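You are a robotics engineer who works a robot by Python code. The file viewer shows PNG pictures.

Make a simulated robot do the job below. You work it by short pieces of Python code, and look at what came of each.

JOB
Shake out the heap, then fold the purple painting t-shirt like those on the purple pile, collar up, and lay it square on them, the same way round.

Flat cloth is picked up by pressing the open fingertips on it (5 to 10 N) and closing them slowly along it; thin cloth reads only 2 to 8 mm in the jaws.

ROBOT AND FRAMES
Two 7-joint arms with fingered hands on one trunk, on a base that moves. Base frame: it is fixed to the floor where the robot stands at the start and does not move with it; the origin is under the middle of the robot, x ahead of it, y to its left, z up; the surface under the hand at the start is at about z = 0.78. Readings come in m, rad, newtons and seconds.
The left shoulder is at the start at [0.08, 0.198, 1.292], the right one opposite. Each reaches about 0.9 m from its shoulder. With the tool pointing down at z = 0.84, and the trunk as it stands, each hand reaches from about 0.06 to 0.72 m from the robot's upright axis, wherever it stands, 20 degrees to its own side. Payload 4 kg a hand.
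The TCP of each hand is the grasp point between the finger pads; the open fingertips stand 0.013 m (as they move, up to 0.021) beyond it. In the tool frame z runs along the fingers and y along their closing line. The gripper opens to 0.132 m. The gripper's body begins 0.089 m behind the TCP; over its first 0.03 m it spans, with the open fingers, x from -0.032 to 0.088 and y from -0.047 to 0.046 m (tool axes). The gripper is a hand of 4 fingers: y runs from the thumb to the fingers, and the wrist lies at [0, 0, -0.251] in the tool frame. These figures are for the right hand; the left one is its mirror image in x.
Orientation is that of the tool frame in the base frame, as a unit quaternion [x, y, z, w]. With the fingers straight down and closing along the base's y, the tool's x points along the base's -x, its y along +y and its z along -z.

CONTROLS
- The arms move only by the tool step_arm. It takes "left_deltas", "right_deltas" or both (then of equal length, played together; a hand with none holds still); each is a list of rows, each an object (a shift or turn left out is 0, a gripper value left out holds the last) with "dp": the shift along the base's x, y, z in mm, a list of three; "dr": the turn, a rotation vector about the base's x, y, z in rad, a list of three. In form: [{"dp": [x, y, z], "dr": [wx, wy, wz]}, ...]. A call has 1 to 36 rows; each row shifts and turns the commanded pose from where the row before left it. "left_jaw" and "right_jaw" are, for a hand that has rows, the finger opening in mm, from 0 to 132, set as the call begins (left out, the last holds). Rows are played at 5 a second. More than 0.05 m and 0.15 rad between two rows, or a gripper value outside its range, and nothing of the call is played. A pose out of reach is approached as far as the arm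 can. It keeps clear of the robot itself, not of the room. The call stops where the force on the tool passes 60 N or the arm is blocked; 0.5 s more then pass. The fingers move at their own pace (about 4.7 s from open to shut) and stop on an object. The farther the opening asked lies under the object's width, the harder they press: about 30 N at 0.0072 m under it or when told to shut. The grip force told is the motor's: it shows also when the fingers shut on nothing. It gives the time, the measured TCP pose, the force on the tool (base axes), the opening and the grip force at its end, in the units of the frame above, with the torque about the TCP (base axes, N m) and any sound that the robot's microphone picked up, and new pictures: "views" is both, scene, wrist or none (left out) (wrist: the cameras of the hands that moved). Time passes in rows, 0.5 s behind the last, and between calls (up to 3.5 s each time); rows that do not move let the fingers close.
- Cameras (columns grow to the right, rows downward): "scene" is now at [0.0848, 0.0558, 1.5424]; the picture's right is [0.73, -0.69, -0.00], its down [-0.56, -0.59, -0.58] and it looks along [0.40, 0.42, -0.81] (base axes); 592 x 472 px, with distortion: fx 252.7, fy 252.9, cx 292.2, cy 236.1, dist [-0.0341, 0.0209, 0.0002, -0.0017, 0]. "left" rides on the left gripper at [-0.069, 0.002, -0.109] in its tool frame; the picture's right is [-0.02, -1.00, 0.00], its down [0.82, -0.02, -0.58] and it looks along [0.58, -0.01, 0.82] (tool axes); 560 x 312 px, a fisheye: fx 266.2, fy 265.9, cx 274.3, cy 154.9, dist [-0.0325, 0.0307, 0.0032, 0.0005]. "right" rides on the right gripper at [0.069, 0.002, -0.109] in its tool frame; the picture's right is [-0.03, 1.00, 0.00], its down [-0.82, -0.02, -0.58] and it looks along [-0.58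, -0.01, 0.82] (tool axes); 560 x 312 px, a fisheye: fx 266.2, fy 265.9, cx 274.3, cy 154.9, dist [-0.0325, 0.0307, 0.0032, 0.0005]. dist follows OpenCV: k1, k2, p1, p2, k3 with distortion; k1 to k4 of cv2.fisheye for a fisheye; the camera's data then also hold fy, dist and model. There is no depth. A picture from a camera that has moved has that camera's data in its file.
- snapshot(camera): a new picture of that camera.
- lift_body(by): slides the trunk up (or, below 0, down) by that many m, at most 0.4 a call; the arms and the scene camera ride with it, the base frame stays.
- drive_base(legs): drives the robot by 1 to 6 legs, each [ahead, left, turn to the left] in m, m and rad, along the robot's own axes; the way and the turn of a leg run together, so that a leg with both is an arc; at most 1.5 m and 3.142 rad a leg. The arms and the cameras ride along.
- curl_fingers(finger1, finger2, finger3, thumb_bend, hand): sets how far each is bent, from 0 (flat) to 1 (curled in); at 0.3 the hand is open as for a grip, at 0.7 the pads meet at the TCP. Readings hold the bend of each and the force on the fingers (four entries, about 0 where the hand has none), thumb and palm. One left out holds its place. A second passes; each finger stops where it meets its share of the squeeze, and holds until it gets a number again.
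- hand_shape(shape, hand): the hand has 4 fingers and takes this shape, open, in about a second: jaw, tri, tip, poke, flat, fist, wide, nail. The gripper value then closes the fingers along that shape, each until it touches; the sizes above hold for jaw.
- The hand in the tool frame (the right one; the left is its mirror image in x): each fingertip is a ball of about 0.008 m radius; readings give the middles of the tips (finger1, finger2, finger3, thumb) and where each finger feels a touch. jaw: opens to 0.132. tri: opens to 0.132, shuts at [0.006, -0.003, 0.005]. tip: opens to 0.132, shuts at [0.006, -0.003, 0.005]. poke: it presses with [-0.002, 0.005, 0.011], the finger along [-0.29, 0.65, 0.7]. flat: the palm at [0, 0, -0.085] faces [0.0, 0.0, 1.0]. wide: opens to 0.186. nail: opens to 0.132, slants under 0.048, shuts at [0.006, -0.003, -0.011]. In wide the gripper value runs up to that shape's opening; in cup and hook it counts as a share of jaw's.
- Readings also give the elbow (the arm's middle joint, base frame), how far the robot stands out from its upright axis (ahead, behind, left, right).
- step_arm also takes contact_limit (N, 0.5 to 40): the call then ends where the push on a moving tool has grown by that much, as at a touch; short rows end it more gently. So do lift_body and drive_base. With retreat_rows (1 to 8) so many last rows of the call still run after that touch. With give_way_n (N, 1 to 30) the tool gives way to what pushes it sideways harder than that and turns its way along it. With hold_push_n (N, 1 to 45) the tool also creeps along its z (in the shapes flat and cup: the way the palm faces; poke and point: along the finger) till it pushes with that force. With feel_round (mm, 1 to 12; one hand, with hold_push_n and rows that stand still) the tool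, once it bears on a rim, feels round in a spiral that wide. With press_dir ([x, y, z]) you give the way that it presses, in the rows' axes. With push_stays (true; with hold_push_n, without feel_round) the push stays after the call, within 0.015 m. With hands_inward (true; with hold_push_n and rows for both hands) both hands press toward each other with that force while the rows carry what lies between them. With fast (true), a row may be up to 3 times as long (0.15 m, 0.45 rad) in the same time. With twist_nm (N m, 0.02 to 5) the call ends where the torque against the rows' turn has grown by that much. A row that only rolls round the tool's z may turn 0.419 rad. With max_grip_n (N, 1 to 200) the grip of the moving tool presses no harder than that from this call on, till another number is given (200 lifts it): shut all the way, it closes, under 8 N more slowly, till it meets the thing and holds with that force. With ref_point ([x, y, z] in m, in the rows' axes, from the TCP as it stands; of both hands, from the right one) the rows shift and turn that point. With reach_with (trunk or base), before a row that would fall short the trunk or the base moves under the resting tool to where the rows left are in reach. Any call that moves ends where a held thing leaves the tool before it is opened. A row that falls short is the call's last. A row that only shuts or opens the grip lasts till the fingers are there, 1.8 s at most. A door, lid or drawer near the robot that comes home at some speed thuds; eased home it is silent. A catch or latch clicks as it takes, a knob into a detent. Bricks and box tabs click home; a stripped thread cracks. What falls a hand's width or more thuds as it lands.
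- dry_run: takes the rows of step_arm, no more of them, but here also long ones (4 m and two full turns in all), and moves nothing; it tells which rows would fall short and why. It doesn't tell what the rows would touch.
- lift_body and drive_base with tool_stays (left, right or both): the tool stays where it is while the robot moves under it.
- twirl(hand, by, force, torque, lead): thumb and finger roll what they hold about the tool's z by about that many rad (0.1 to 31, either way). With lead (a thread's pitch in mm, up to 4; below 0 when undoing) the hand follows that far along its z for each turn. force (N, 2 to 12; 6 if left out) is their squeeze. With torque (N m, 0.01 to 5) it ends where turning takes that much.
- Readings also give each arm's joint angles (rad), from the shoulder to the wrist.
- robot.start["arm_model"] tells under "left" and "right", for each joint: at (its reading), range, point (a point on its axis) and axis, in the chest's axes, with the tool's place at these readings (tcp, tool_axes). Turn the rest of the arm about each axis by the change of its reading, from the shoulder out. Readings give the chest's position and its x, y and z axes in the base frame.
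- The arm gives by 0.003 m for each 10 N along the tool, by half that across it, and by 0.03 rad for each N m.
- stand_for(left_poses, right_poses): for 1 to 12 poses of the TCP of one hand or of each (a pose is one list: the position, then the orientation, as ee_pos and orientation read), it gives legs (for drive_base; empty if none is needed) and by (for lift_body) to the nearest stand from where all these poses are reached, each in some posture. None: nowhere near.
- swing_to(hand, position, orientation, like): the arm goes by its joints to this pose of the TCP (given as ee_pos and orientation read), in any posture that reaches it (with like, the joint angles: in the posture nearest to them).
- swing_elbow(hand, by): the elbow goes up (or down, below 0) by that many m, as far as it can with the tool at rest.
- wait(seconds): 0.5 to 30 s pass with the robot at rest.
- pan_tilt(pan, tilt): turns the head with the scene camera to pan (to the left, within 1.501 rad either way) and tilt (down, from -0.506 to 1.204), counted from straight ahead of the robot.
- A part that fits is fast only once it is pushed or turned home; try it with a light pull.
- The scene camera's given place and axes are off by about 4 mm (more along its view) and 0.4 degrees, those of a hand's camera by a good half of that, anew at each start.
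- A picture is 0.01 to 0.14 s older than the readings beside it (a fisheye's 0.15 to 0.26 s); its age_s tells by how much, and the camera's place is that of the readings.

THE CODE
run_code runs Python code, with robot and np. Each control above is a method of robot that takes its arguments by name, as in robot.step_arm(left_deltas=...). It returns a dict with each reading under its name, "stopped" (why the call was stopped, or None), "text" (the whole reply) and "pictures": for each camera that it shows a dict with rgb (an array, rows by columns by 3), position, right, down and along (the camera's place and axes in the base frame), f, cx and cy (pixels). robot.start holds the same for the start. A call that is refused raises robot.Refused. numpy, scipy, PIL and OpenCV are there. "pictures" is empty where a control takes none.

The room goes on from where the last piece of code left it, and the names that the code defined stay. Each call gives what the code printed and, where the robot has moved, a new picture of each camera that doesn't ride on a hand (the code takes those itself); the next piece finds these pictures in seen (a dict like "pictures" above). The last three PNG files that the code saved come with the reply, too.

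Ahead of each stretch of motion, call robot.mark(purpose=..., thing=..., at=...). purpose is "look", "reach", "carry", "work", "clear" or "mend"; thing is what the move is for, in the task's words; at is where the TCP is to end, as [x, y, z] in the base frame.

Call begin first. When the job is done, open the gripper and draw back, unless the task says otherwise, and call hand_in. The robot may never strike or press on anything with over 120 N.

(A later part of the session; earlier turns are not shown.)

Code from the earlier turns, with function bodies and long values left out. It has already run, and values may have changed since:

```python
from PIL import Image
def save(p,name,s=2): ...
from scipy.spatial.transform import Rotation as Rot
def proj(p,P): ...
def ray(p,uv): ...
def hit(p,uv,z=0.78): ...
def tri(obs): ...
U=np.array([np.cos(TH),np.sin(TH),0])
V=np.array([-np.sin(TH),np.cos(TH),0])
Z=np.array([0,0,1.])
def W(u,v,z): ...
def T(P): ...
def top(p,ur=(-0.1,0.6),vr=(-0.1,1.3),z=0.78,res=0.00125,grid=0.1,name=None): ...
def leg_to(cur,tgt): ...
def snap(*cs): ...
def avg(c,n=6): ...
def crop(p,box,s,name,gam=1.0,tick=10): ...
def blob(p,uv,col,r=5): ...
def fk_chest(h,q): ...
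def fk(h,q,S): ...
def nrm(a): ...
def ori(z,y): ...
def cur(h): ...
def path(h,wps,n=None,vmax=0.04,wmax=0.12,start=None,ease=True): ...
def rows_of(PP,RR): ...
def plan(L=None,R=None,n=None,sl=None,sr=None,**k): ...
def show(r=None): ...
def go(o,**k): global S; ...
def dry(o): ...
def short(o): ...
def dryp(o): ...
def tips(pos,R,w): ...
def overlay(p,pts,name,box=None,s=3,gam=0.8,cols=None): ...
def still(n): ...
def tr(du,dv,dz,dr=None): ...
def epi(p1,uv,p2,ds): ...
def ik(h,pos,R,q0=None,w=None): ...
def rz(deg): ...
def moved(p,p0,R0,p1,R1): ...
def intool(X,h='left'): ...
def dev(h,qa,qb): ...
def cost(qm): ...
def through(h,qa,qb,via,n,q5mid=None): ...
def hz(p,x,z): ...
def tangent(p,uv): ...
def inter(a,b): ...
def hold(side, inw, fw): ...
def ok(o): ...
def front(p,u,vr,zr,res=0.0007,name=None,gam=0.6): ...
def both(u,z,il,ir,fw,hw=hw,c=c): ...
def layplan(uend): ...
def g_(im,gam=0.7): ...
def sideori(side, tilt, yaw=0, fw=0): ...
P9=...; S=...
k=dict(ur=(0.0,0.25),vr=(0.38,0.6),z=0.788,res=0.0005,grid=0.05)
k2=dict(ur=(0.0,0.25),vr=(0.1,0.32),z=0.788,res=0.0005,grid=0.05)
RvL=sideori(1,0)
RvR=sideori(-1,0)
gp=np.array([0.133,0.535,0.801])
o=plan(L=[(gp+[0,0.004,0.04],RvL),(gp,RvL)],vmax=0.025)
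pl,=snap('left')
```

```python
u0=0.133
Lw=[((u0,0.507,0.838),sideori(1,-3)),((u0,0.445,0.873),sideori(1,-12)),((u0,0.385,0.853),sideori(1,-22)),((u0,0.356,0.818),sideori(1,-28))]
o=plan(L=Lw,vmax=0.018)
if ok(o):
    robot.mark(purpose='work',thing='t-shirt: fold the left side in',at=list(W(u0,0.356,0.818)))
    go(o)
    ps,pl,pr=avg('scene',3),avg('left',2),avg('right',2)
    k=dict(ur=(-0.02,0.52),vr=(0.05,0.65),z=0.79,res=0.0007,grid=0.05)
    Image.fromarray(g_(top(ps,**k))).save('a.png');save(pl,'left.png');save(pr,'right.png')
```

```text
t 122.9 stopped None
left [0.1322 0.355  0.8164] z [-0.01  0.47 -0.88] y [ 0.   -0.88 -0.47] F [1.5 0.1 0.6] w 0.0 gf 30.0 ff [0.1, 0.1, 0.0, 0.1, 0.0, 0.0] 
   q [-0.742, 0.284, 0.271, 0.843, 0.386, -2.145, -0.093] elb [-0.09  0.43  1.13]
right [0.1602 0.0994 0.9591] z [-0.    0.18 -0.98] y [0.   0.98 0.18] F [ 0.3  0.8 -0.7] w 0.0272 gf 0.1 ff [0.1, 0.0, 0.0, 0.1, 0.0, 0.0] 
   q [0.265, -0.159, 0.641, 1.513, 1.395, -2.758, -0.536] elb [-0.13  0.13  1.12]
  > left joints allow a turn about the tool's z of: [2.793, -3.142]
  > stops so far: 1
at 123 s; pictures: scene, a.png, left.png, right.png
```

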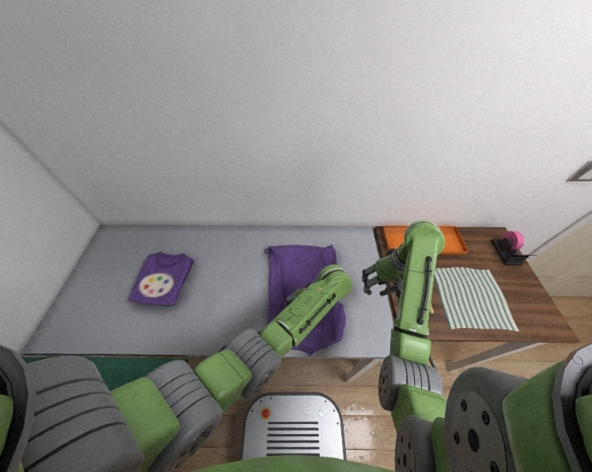

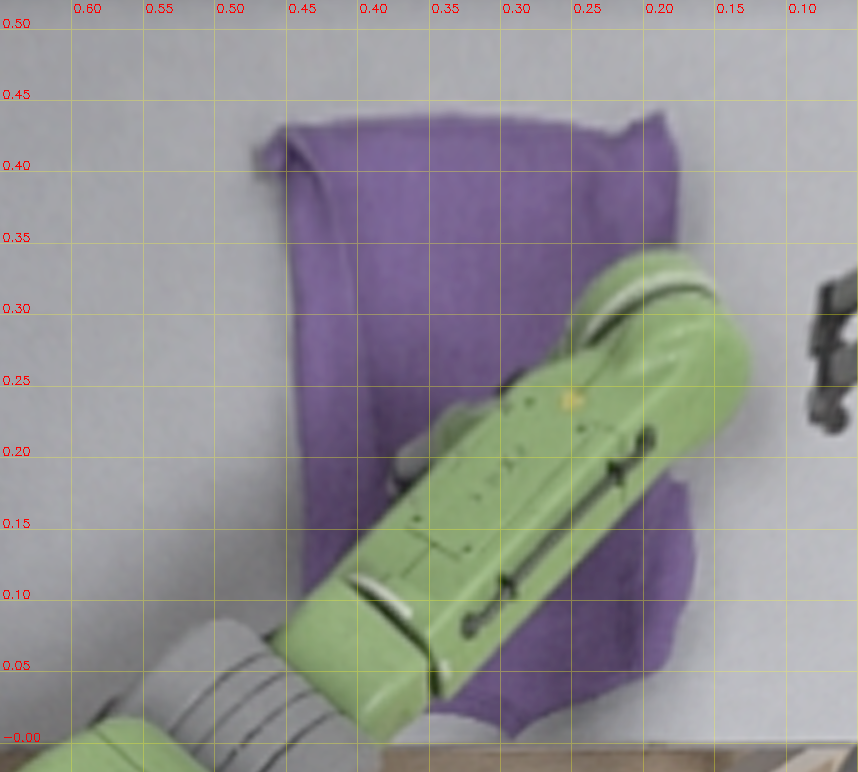

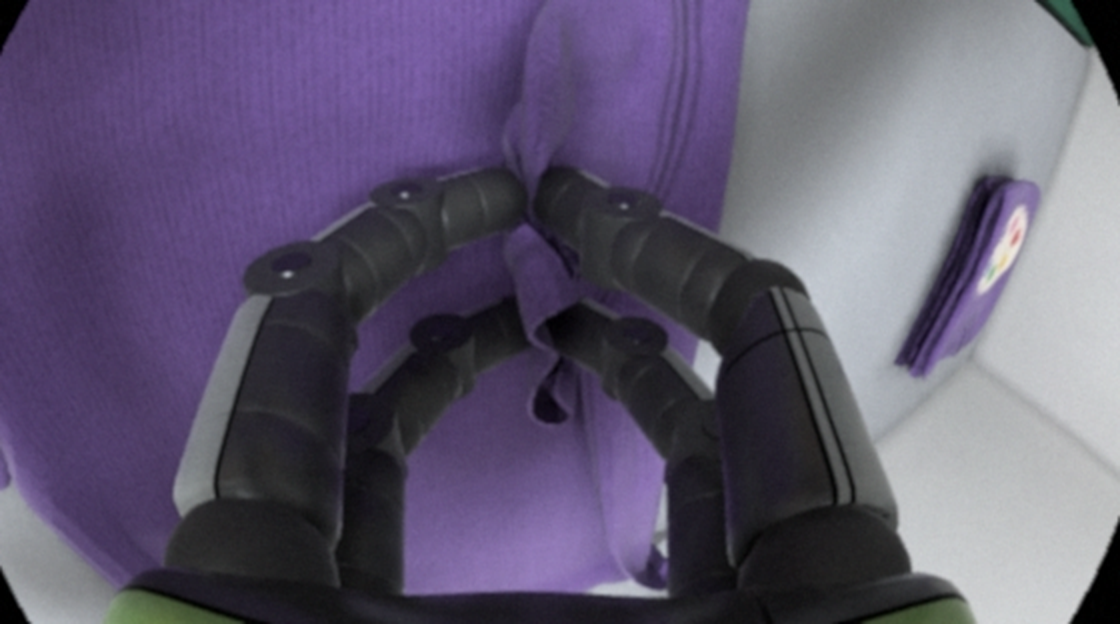

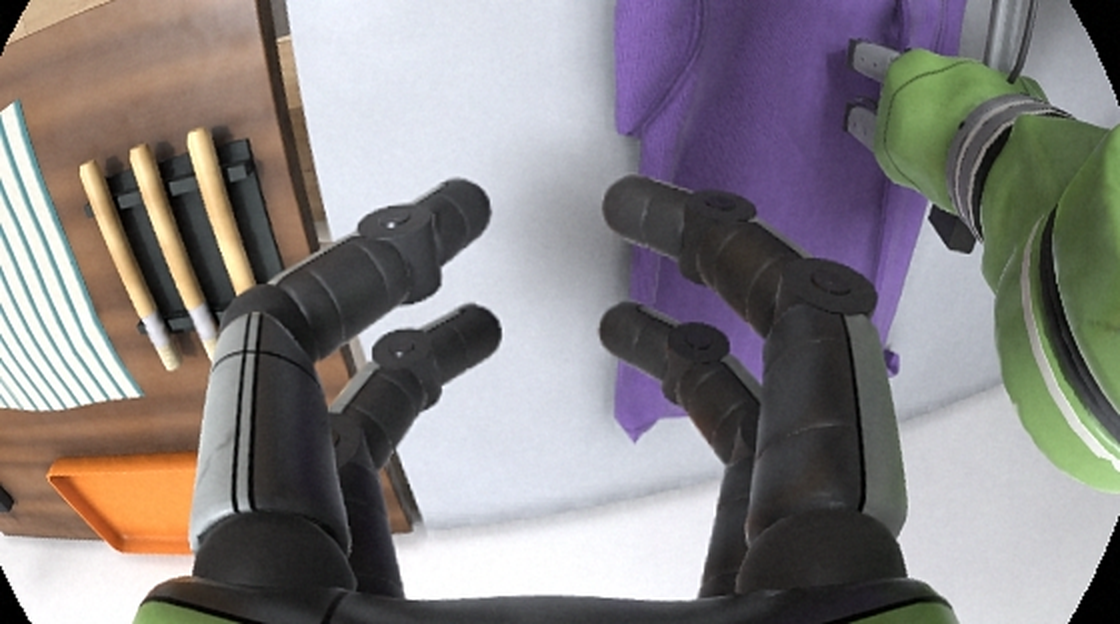

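```python
pl=avg('left',5);pr=avg('right',5);ps=avg('scene',6)
for uv in [(374,0),(370,50),(361,115),(348,175),(332,250)]:
    print(uv,T(hit(pl,uv,0.792)).round(3))
crop(pl,(270,200,350,305),8,'a.png',0.8);crop(pr,(420,120,475,200),10,'b.png',0.8);crop(ps,(255,235,345,275),12,'c.png',0.6)
```

```text
(374, 0) [0.06  0.438 0.792]
(370, 50) [0.095 0.44  0.792]
(361, 115) [0.145 0.443 0.792]
(348, 175) [0.203 0.443 0.792]
(332, 250) [0.321 0.452 0.792]
at 123 s; pictures: a.png, b.png, c.png
```

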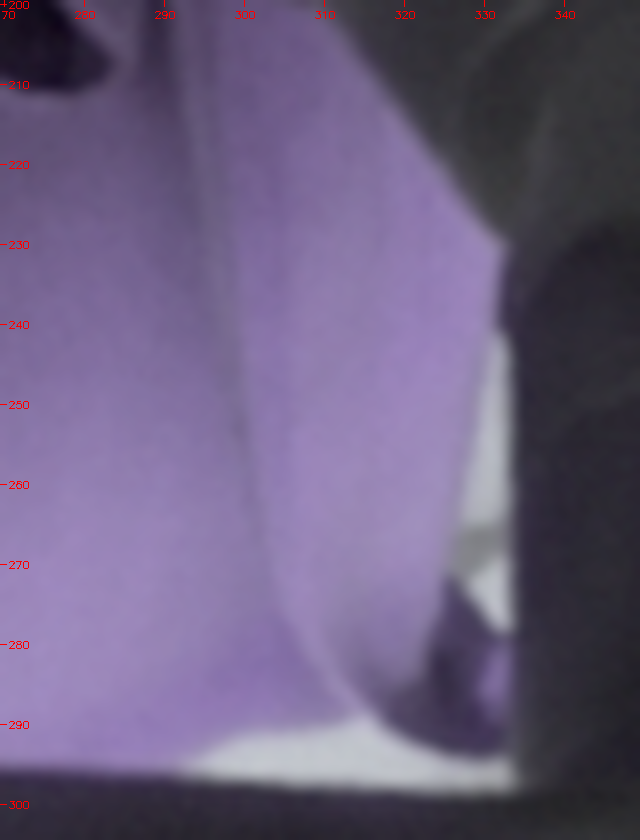

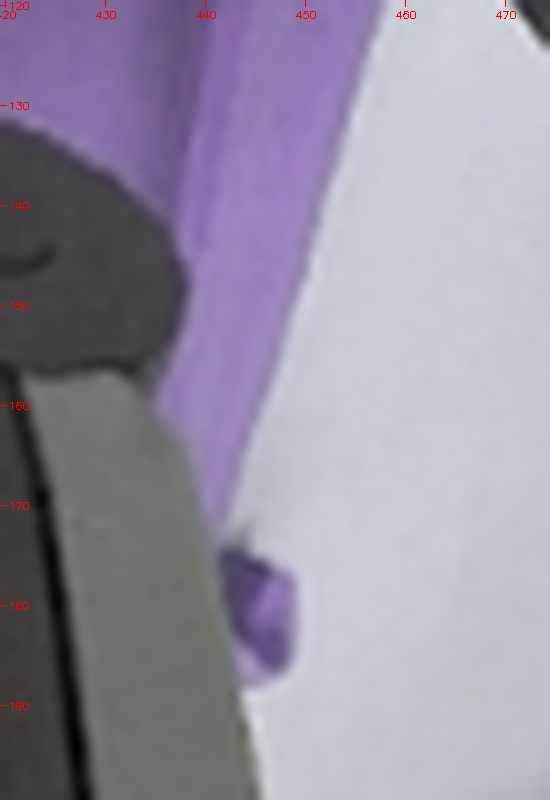

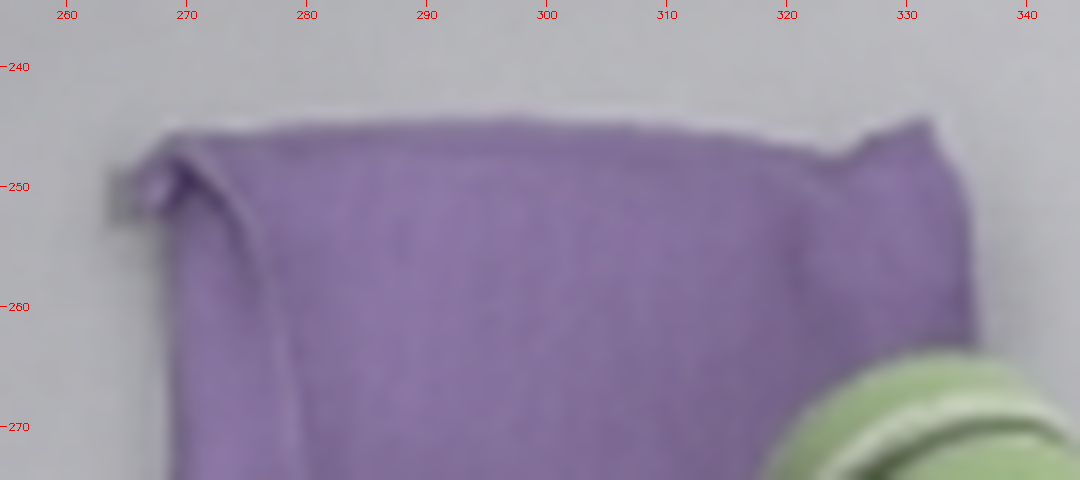

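```python
o=plan(L=[((u0+0.002,0.334,0.812),sideori(1,-30))],n=4)
o2=plan(L=[((u0+0.002,0.308,0.83),sideori(1,-30)),((0.17,0.33,0.90),sideori(1,-15)),((0.28,0.52,0.93),sideori(1,5,0,15))],vmax=0.028,sl=((u0+0.002,0.334,0.812),sideori(1,-30)))
if ok(dict(left_deltas=(o['left_deltas']+o2['left_deltas']))):
    S=robot.step_arm(**o)
    robot.mark(purpose='clear',thing='left sleeve of the t-shirt',at=list(W(0.28,0.52,0.93)))
    S=robot.step_arm(left_deltas=still(4),left_jaw=24)
    go(o2)
    ps,pl,pr=avg('scene',4),avg('left',3),avg('right',2);P10=dict(scene=ps,left=pl,right=pr)
    k=dict(ur=(-0.02,0.52),vr=(0.05,0.65),z=0.79,res=0.0007,grid=0.05)
    Image.fromarray(g_(top(ps,**k))).save('a.png');save(pl,'left.png');save(pr,'right.png')
```

```text
t 129.4 stopped None
left [0.2804 0.5211 0.9292] z [ 0.26 -0.09 -0.96] y [-0.02 -1.    0.09] F [-1.6 -0.8  2.7] w 0.0243 gf 0.1 ff [0.0, 0.0, 0.0, 0.0, 0.1, 0.0] 
   q [-0.014, 0.033, 0.506, 1.332, 0.735, -1.962, -0.929] elb [-0.09  0.54  1.12]
right [0.1605 0.1002 0.9593] z [-0.    0.18 -0.98] y [0.   0.98 0.18] F [ 0.4 -0.1  0.4] w 0.0272 gf 0.0 ff [0.1, 0.0, 0.0, 0.0, 0.0, 0.1] 
   q [0.267, -0.166, 0.661, 1.504, 1.41, -2.773, -0.522] elb [-0.13  0.13  1.11]
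  > left joints allow a turn about the tool's z of: [2.094, -4.014]
  > stops so far: 1
at 129 s; pictures: scene, a.png, left.png, right.png
```

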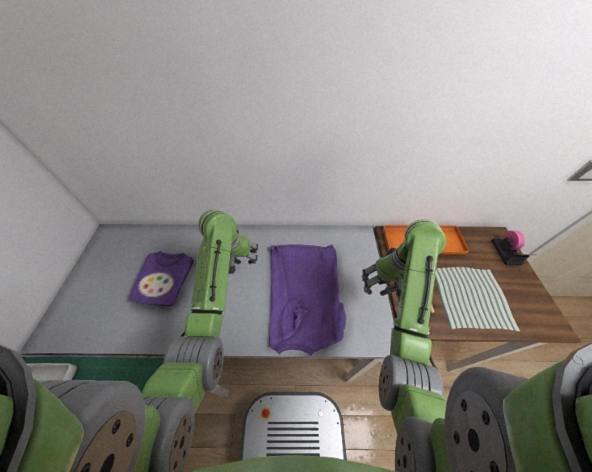

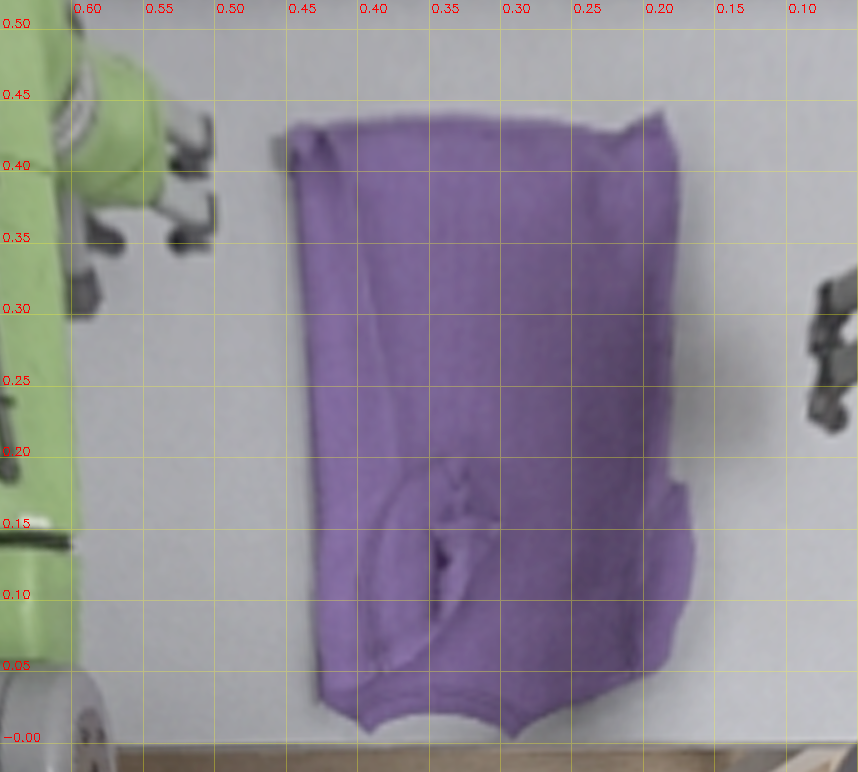

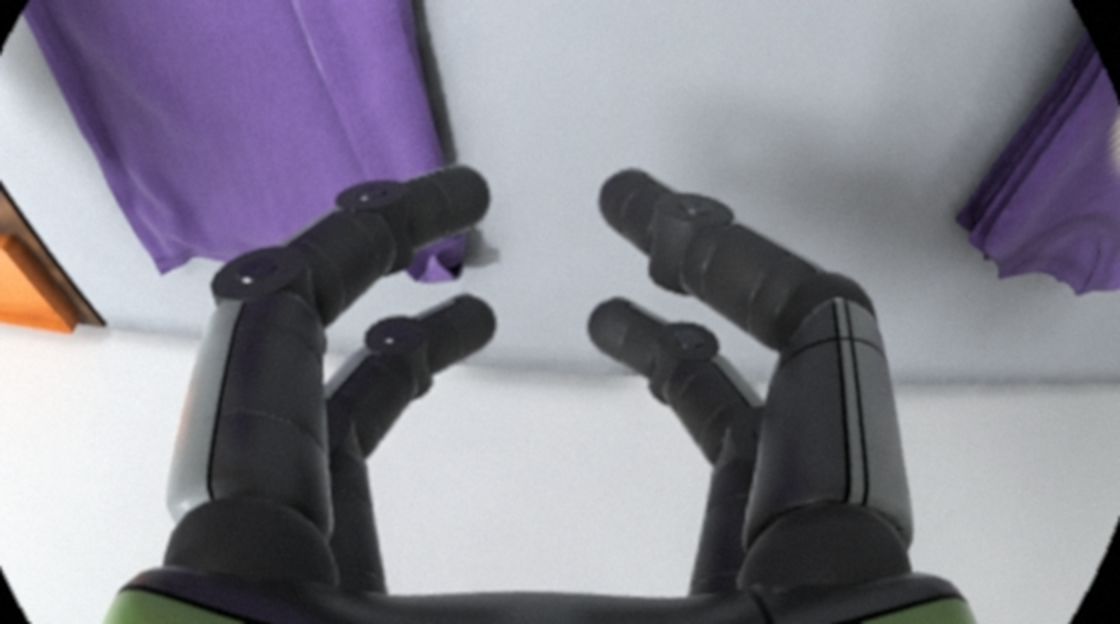

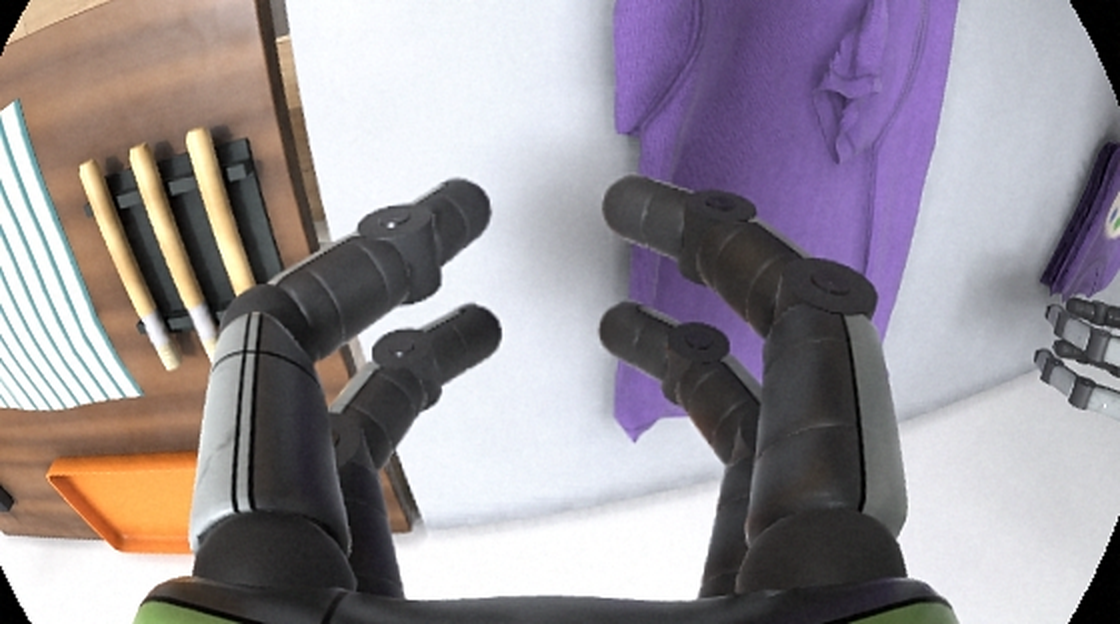

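```python
gp=np.array([0.135,0.183,0.798])
robot.mark(purpose='reach',thing='right sleeve of the t-shirt',at=list(W(*gp)))
o=plan(R=[(gp+[0,-0.004,0.045],RvR),(gp,RvR)],vmax=0.025)
if ok(o):
    S=robot.step_arm(**o,right_jaw=36)
    go(dict(right_deltas=[tr(0,0,-2),tr(0,0,-1)]+still(3)),hold_push_n=6)
    pr,=snap('right');save(pr,'a.png',1.5)
```

```text
t 133.2 stopped None
left [0.2797 0.5219 0.9297] z [ 0.26 -0.09 -0.96] y [-0.02 -1.    0.08] F [-1.1 -0.1  1.2] w 0.0243 gf 0.1 ff [0.1, 0.0, 0.0, 0.0, 0.0, 0.0] 
   q [-0.016, 0.035, 0.503, 1.333, 0.731, -1.963, -0.929] elb [-0.09  0.54  1.12]
right [0.1353 0.1833 0.7973] z [-0.  0. -1.] y [-0.01  1.    0.  ] F [-0.5  0.1  6.6] w 0.0358 gf 0.1 ff [0.0, 0.0, 0.0, 0.1, 0.0, 0.0] 
   q [-0.082, -0.126, 0.26, 1.449, 0.632, -1.932, -0.855] elb [-0.17  0.15  1.08]
  > right joints allow a turn about the tool's z of: [3.84, -2.094]
  > stops so far: 1
at 133 s; pictures: scene, a.png
```

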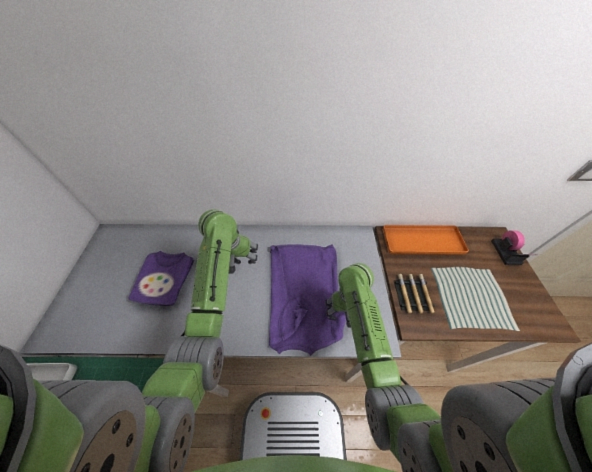

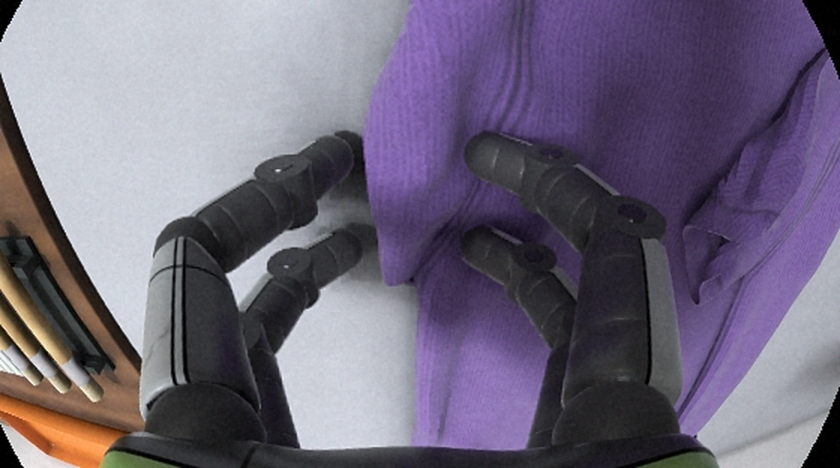

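```python
go(dict(right_deltas=[tr(0,1.7,0)]*7+still(2)),hold_push_n=6,right_jaw=0)
pr,=snap('right');save(pr,'a.png',1.5)
u0=0.135
Rw=[((u0,0.206,0.828),sideori(-1,-3)),((u0,0.245,0.853),sideori(-1,-10)),((u0,0.285,0.843),sideori(-1,-17)),((u0,0.307,0.822),sideori(-1,-22))]
o=plan(R=Rw,vmax=0.015)
Rw2=Rw[:-1]+[((u0,0.33,0.822),sideori(-1,-28))]
print(ok(plan(R=Rw2,vmax=0.015)))
if ok(o):
    robot.mark(purpose='work',thing='t-shirt: fold the right side in',at=list(W(u0,0.311,0.818)))
    go(o)
    ps,pl,pr=avg('scene',3),avg('left',2),avg('right',2)
    Image.fromarray(g_(top(ps,**k))).save('b.png');save(pr,'right.png')
```

```text
t 135.5 stopped None
left [0.2799 0.5219 0.9296] z [ 0.26 -0.09 -0.96] y [-0.02 -1.    0.09] F [-1.  -0.2  1.3] w 0.0243 gf 0.1 ff [0.0, 0.0, 0.0, 0.1, 0.0, 0.1] 
   q [-0.016, 0.037, 0.503, 1.333, 0.731, -1.963, -0.927] elb [-0.09  0.54  1.12]
right [0.1354 0.1951 0.7971] z [-0.  0. -1.] y [-0.01  1.    0.  ] F [0.8 1.  6.9] w 0.0 gf 30.4 ff [0.1, 0.1, 0.0, 0.0, 0.1, 0.0] 
   q [-0.119, -0.124, 0.264, 1.443, 0.625, -1.927, -0.819] elb [-0.17  0.15  1.08]
  > right joints allow a turn about the tool's z of: [3.84, -2.094]
  > stops so far: 1
True
t 138.7 stopped None
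left [0.28   0.5221 0.9296] z [ 0.26 -0.09 -0.96] y [-0.02 -1.    0.09] F [-0.8 -0.4  0.9] w 0.0243 gf 0.1 ff [0.0, 0.0, 0.0, 0.1, 0.1, 0.0] 
   q [-0.016, 0.033, 0.504, 1.337, 0.731, -1.965, -0.927] elb [-0.09  0.54  1.12]
right [0.1341 0.307  0.8197] z [-0.   -0.38 -0.93] y [-0.    0.93 -0.38] F [0.5 0.6 0.4] w 0.0 gf 30.1 ff [0.0, 0.1, 0.0, 0.1, 0.0, 0.1] 
   q [-0.627, 0.117, 0.293, 1.114, 0.457, -2.19, -0.183] elb [-0.11  0.22  1.1 ]
  > right joints allow a turn about the tool's z of: [3.142, -2.793]
  > stops so far: 1
at 139 s; pictures: scene, a.png, b.png, right.png
```

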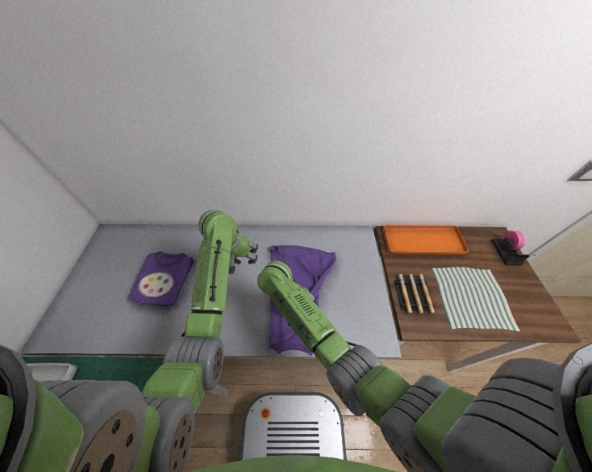

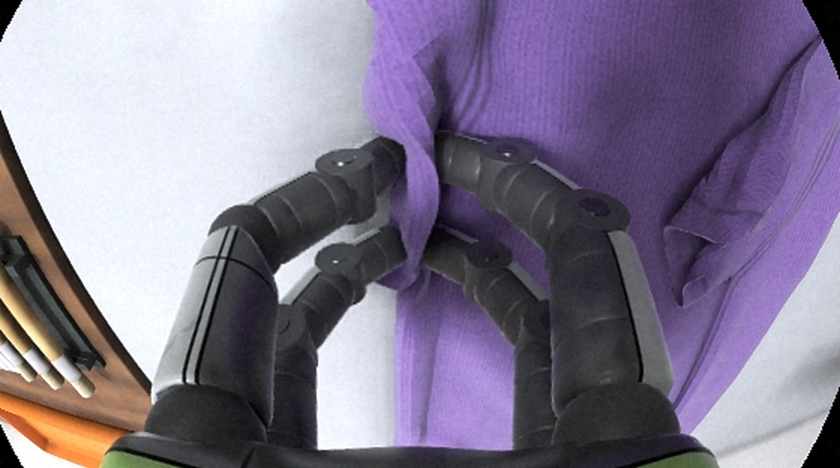

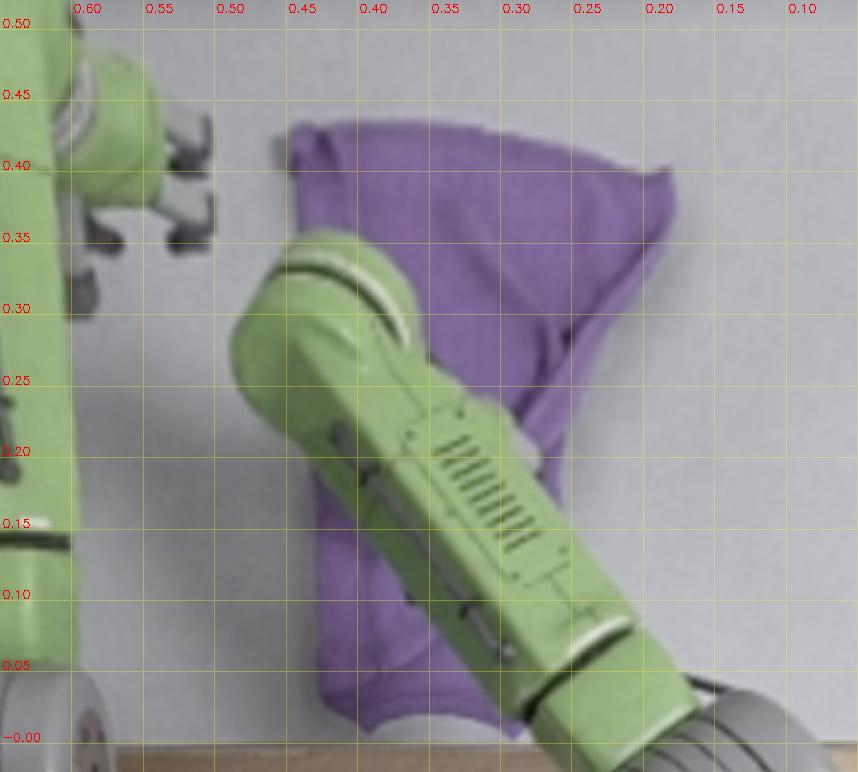

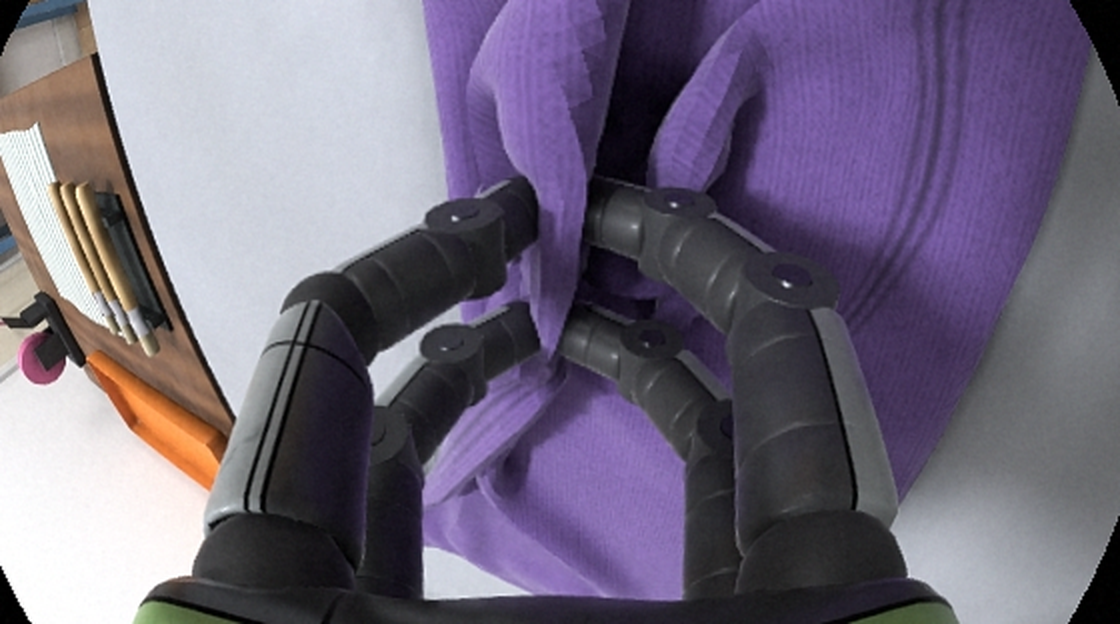

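```python
for uv in [(212,0),(217,50),(223,95)]:
    print(uv,T(hit(pr,uv,0.792)).round(3))
for uv in [(545,25),(515,140),(455,245)]:
    print(uv,T(hit(pr,uv,0.792)).round(3))
```

```text
(212, 0) [0.067 0.259 0.792]
(217, 50) [0.098 0.259 0.792]
(223, 95) [0.127 0.26  0.792]
(545, 25) [0.059 0.43  0.792]
(515, 140) [0.12  0.435 0.792]
(455, 245) [0.211 0.435 0.792]
at 139 s; pictures: none, as the robot has not moved
```

```python
e1=((u0,0.302,0.813),sideori(-1,-32))
o=plan(R=[e1],n=4)
o2=plan(R=[((u0,0.328,0.828),sideori(-1,-30)),((0.16,0.32,0.89),sideori(-1,-15)),((0.30,0.17,0.92),sideori(-1,5,0,15))],vmax=0.028,sr=e1)
if ok(dict(right_deltas=(o['right_deltas']+o2['right_deltas']))):
    S=robot.step_arm(**o)
    robot.mark(purpose='clear',thing='right sleeve of the t-shirt',at=list(W(0.30,0.17,0.92)))
    S=robot.step_arm(right_deltas=still(4),right_jaw=24)
    go(o2)
    ps,pl,pr=avg('scene',4),avg('left',3),avg('right',3);P11=dict(scene=ps,left=pl,right=pr)
    Image.fromarray(g_(top(ps,**k))).save('a.png');save(pl,'left.png');save(pr,'right.png')
```

```text
t 144.9 stopped None
left [0.2801 0.5215 0.9296] z [ 0.26 -0.09 -0.96] y [-0.02 -1.    0.08] F [-0.1 -0.4  2.2] w 0.0243 gf 0.1 ff [0.0, 0.0, 0.0, 0.0, 0.0, 0.0] 
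   q [-0.016, 0.031, 0.504, 1.337, 0.731, -1.965, -0.927] elb [-0.09  0.54  1.12]
right [0.3003 0.1691 0.9196] z [ 0.26  0.09 -0.96] y [-0.02  1.    0.09] F [ 0.2  0.5 -0.7] w 0.0241 gf 0.0 ff [0.1, 0.0, 0.1, 0.0, 0.0, 0.1] 
   q [0.019, 0.124, 0.393, 1.326, 0.712, -1.927, -0.949] elb [-0.07  0.15  1.12]
  > right joints allow a turn about the tool's z of: [4.014, -2.094]
  > stops so far: 1
at 145 s; pictures: scene, a.png, left.png, right.png
```

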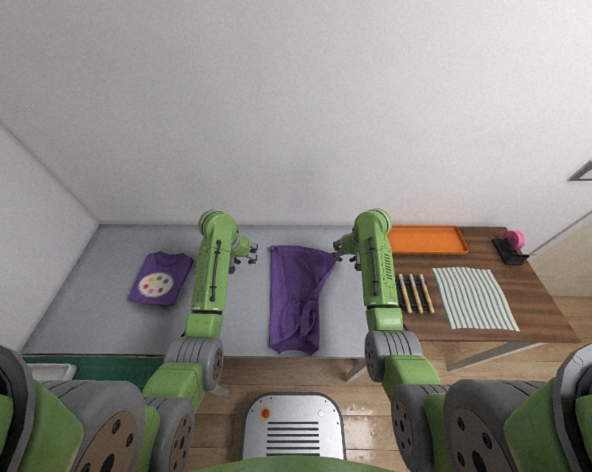

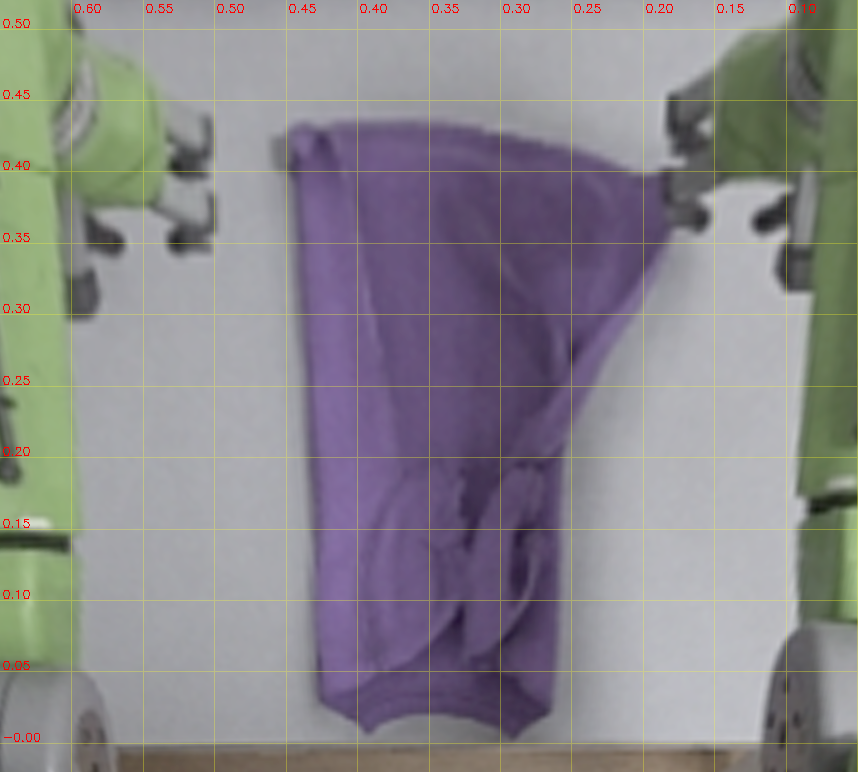

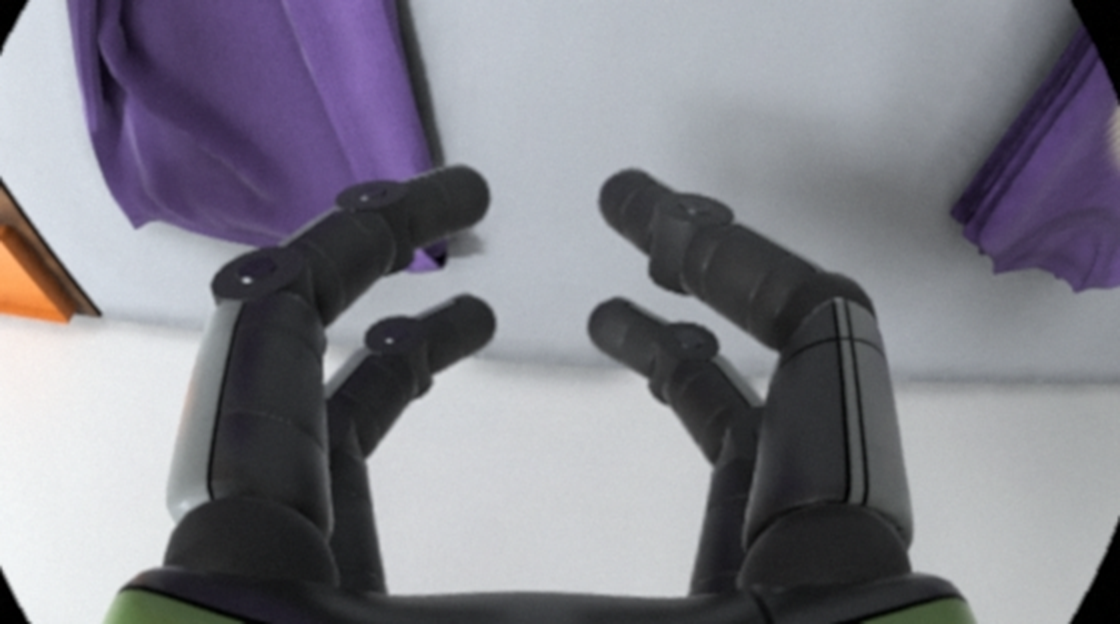

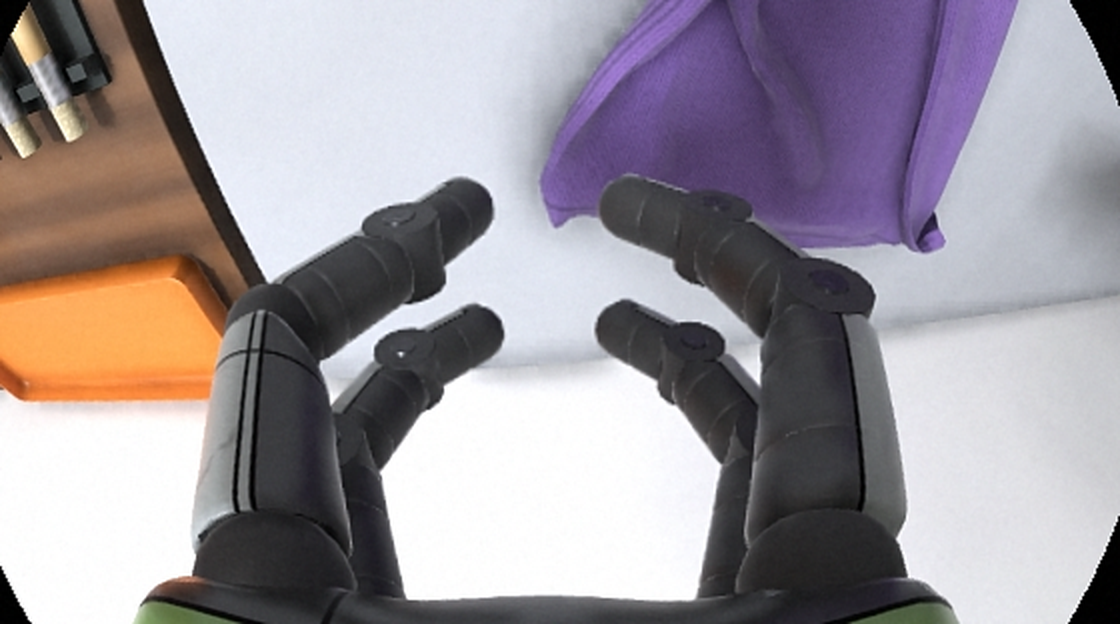

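```python
pr=avg('right',8);ps=avg('scene',8);P11['right']=pr;P11['scene']=ps
crop(pr,(430,50,500,135),9,'a.png',0.8);crop(pr,(255,0,400,125),7,'b.png',0.8)
for n,o in dict(cornerR=[(pr,(278,113)),(P11['left'],(68,114))],cornerL=[(pr,(463,126)),(P11['left'],(211,136)),(ps,(272,246))],cornerL2=[(pr,(472,122)),(P11['left'],(223,131))],
  ).items():
    X,e=tri(o);print(n,T(X).round(3),e)
for uv in [(270,92),(275,70),(290,45),(400,123),(450,121),(453,100),(460,65),(470,98),(490,50)]: print(uv,T(hit(pr,uv,0.792)).round(3))
def shifted(dz=0,du=0,dv=0,dth=0):
    s=dict(S);Rz=Rot.from_rotvec([0,0,dth]);b=np.array(list(S['robot x, y, heading'][:2])+[0])
    s['chest position']=b+Rz.apply(np.array(S['chest position'])-b)+du*U+dv*V+dz*Z;s['chest axes']=Rz.apply(np.array(S['chest axes']));return s
def iks(h,pos,R,q0=None,**k):
    global S
    S0=S;S=shifted(**k)
    try: return ik(h,pos,R,q0)
    finally: S=S0
def revori(side,inw,fw):  # closing along u, cameras outside
    i=np.radians(inw);f=np.radians(fw)
    return ori([np.cos(i)*np.sin(f),-side*np.sin(i),-np.cos(i)*np.cos(f)],[-np.cos(f),0,-np.sin(f)])
for dz,du in ((-0.17,0),(-0.22,0),(-0.14,0.05)):
    print(dz,du)
    for h,pos,R in (('right',(0.365,0.194,0.797),sideori(-1,0,0,8)),('right',(0.40,0.316,0.81),sideori(-1,-20,0,20)),('left',(0.39,0.385,0.81),sideori(1,-20,0,20)),
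                 ('left',(0.05,0.40,0.80),revori(1,15,0)),('left',(0.40,0.40,0.82),revori(1,15,0))):
        q,e=iks(h,pos,R,dz=dz,du=du);print('  ',h,pos,q.round(2),round(e,3))
```

```text
cornerR [0.393 0.184 0.793] [array([-0.1, -1.4]), array([-0.,  1.])]
cornerL [0.409 0.437 0.813] [array([-0.3,  0.1]), array([0.6, 2.2]), array([0.1, 0.7])]
cornerL2 [0.4   0.452 0.811] [array([-0.1, -1.4]), array([-0.1,  1.7])]
(270, 92) [0.367 0.176 0.792]
(275, 70) [0.341 0.181 0.792]
(290, 45) [0.314 0.195 0.792]
(400, 123) [0.421 0.343 0.792]
(450, 121) [0.419 0.432 0.792]
(453, 100) [0.381 0.416 0.792]
(460, 65) [0.326 0.399 0.792]
(470, 98) [0.376 0.447 0.792]
(490, 50) [0.3   0.44  0.792]
-0.17 0
   right (0.365, 0.194, 0.797) [-0.07  0.52  0.32  0.97  0.68 -2.05 -0.79] 0.0
   right (0.4, 0.316, 0.81) [-0.44  0.82  0.09  0.72  0.09 -1.79 -0.49] 0.0
   left (0.39, 0.385, 0.81) [-0.45  0.74  0.18  0.74  0.11 -1.81 -0.51] 0.0
   left (0.05, 0.4, 0.8) [-0.3  -0.51  0.71  1.85  1.3  -2.56 -1.71] 0.0
   left (0.4, 0.4, 0.82) [-0.14  1.11 -0.07  0.49  0.83 -1.81 -2.46] 0.001
-0.22 0
   right (0.365, 0.194, 0.797) [-0.07  0.51  0.44  0.98  0.78 -2.24 -0.69] 0.0
   right (0.4, 0.316, 0.81) [-0.44  0.79  0.19  0.8   0.18 -1.97 -0.47] 0.0
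   left (0.39, 0.385, 0.81) [-0.45  0.71  0.27  0.81  0.19 -1.99 -0.48] 0.0
   left (0.05, 0.4, 0.8) [-0.3  -0.68  1.07  1.72  1.44 -2.71 -1.56] 0.0
   left (0.4, 0.4, 0.82) [-0.14  1.03  0.06  0.62  0.95 -2.05 -2.3 ] 0.0
-0.14 0.05
   right (0.365, 0.194, 0.797) [-0.08  0.3   0.39  1.14  0.69 -2.09 -0.77] 0.0
   right (0.4, 0.316, 0.81) [-0.48  0.56  0.21  0.92  0.13 -1.89 -0.44] 0.0
   left (0.39, 0.385, 0.81) [-0.49  0.49  0.29  0.92  0.14 -1.89 -0.45] 0.0
   left (0.05, 0.4, 0.8) [-0.36 -0.6   0.52  2.03  1.14 -2.36 -1.82] 0.0
   left (0.4, 0.4, 0.82) [-0.15  0.7   0.17  0.82  0.94 -2.03 -2.3 ] 0.0
at 145 s; pictures: a.png, b.png
```

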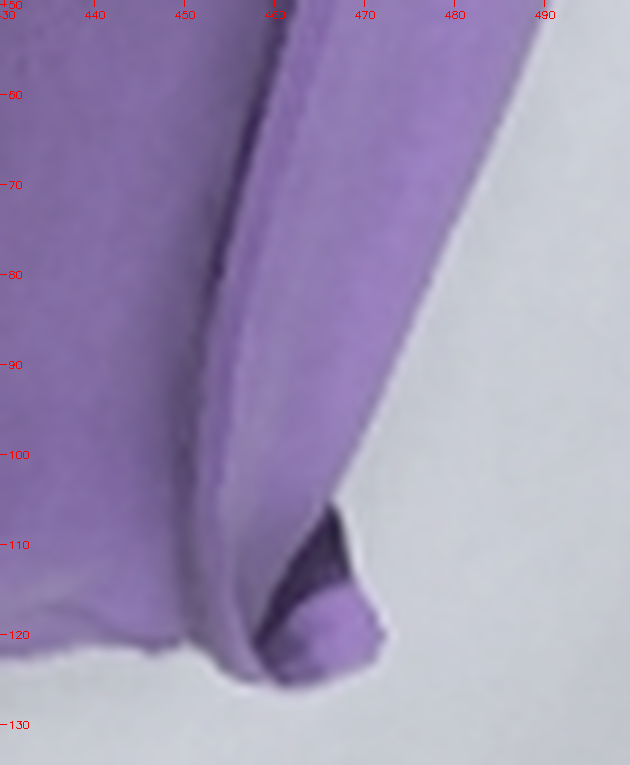

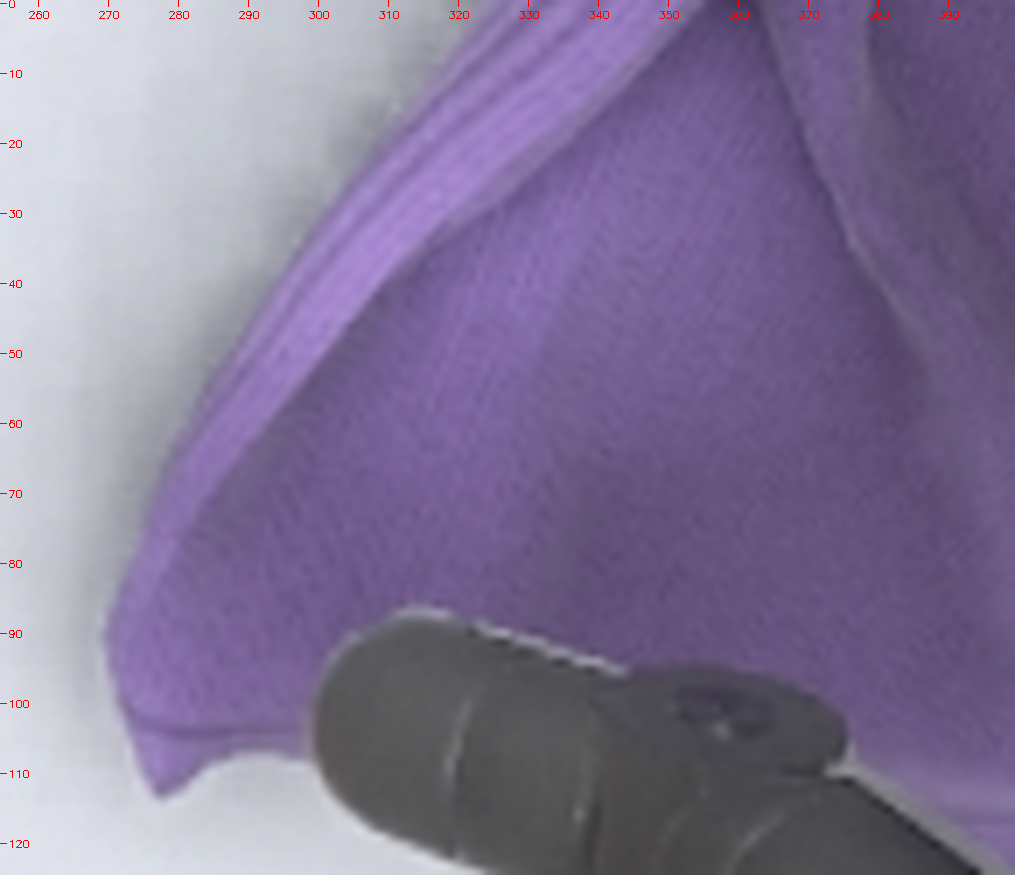

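```python
gp=np.array([0.385,0.431,0.809]);RcL=sideori(1,0,0,15)
robot.mark(purpose='reach',thing='left hem corner of the t-shirt',at=list(W(*gp)))
S=robot.lift_body(by=-0.17,tool_stays='both');show()
o=plan(L=[(gp+[-0.012,0.003,0.05],RcL)],vmax=0.025)
if ok(plan(L=[(gp+[-0.012,0.003,0.05],RcL),(gp,RcL),((0.395,0.385,0.81),sideori(1,-15,0,18))])):
    go(o,left_jaw=44)
    pl,pr=avg('left',4),avg('right',3);P12=dict(left=pl,right=pr)
    pts=np.vstack([tips(gp,RcL,0.044),tips(gp,RcL,0)]);print(T(pts).round(3))
    overlay(pl,pts,'a.png',(150,0,400,220),4);overlay(pr,pts,'b.png',(380,20,540,160),6)
```

```text
t 149.0 stopped None
left [0.2798 0.5216 0.9306] z [ 0.26 -0.09 -0.96] y [-0.02 -1.    0.08] F [ 0.2 -0.4 -0.1] w 0.0243 gf 0.1 ff [0.0, 0.1, 0.0, 0.0, 0.0, 0.1] 
   q [-0.016, 0.052, 0.67, 1.415, 0.991, -2.386, -0.646] elb [-0.07  0.54  1.04]
right [0.3003 0.1693 0.9208] z [ 0.26  0.09 -0.96] y [-0.02  1.    0.08] F [-0.4  0.8 -0.2] w 0.0241 gf 0.1 ff [0.0, 0.0, 0.0, 0.0, 0.0, 0.1] 
   q [0.017, 0.199, 0.435, 1.503, 0.99, -2.382, -0.646] elb [-0.04  0.15  1.03]
  > right hand out of reach, approached as far as the arm can: row 1
  > stops so far: 1
t 151.0 stopped None
left [0.3727 0.4336 0.8586] z [ 0.26  0.   -0.97] y [ 0. -1. -0.] F [1.2 1.3 1.7] w 0.0436 gf 0.0 ff [0.1, 0.0, 0.1, 0.0, 0.0, 0.0] 
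   q [-0.225, 0.482, 0.309, 1.011, 0.538, -1.871, -0.77] elb [0.01 0.5  1.07]
right [0.3003 0.1689 0.9207] z [ 0.26  0.09 -0.96] y [-0.02  1.    0.08] F [-0.4  0.7 -0.4] w 0.0241 gf 0.0 ff [0.0, 0.1, 0.1, 0.1, 0.0, 0.0] 
   q [0.017, 0.197, 0.436, 1.504, 0.99, -2.384, -0.646] elb [-0.04  0.15  1.03]
  > left joints allow a turn about the tool's z of: [2.094, -3.84]
  > stops so far: 1
[[0.404 0.401 0.809]
 [0.369 0.401 0.8  ]
 [0.369 0.461 0.8  ]
 [0.404 0.461 0.809]
 [0.404 0.423 0.809]
 [0.369 0.423 0.8  ]
 [0.369 0.439 0.8  ]
 [0.404 0.439 0.809]]
at 151 s; pictures: scene, a.png, b.png
```

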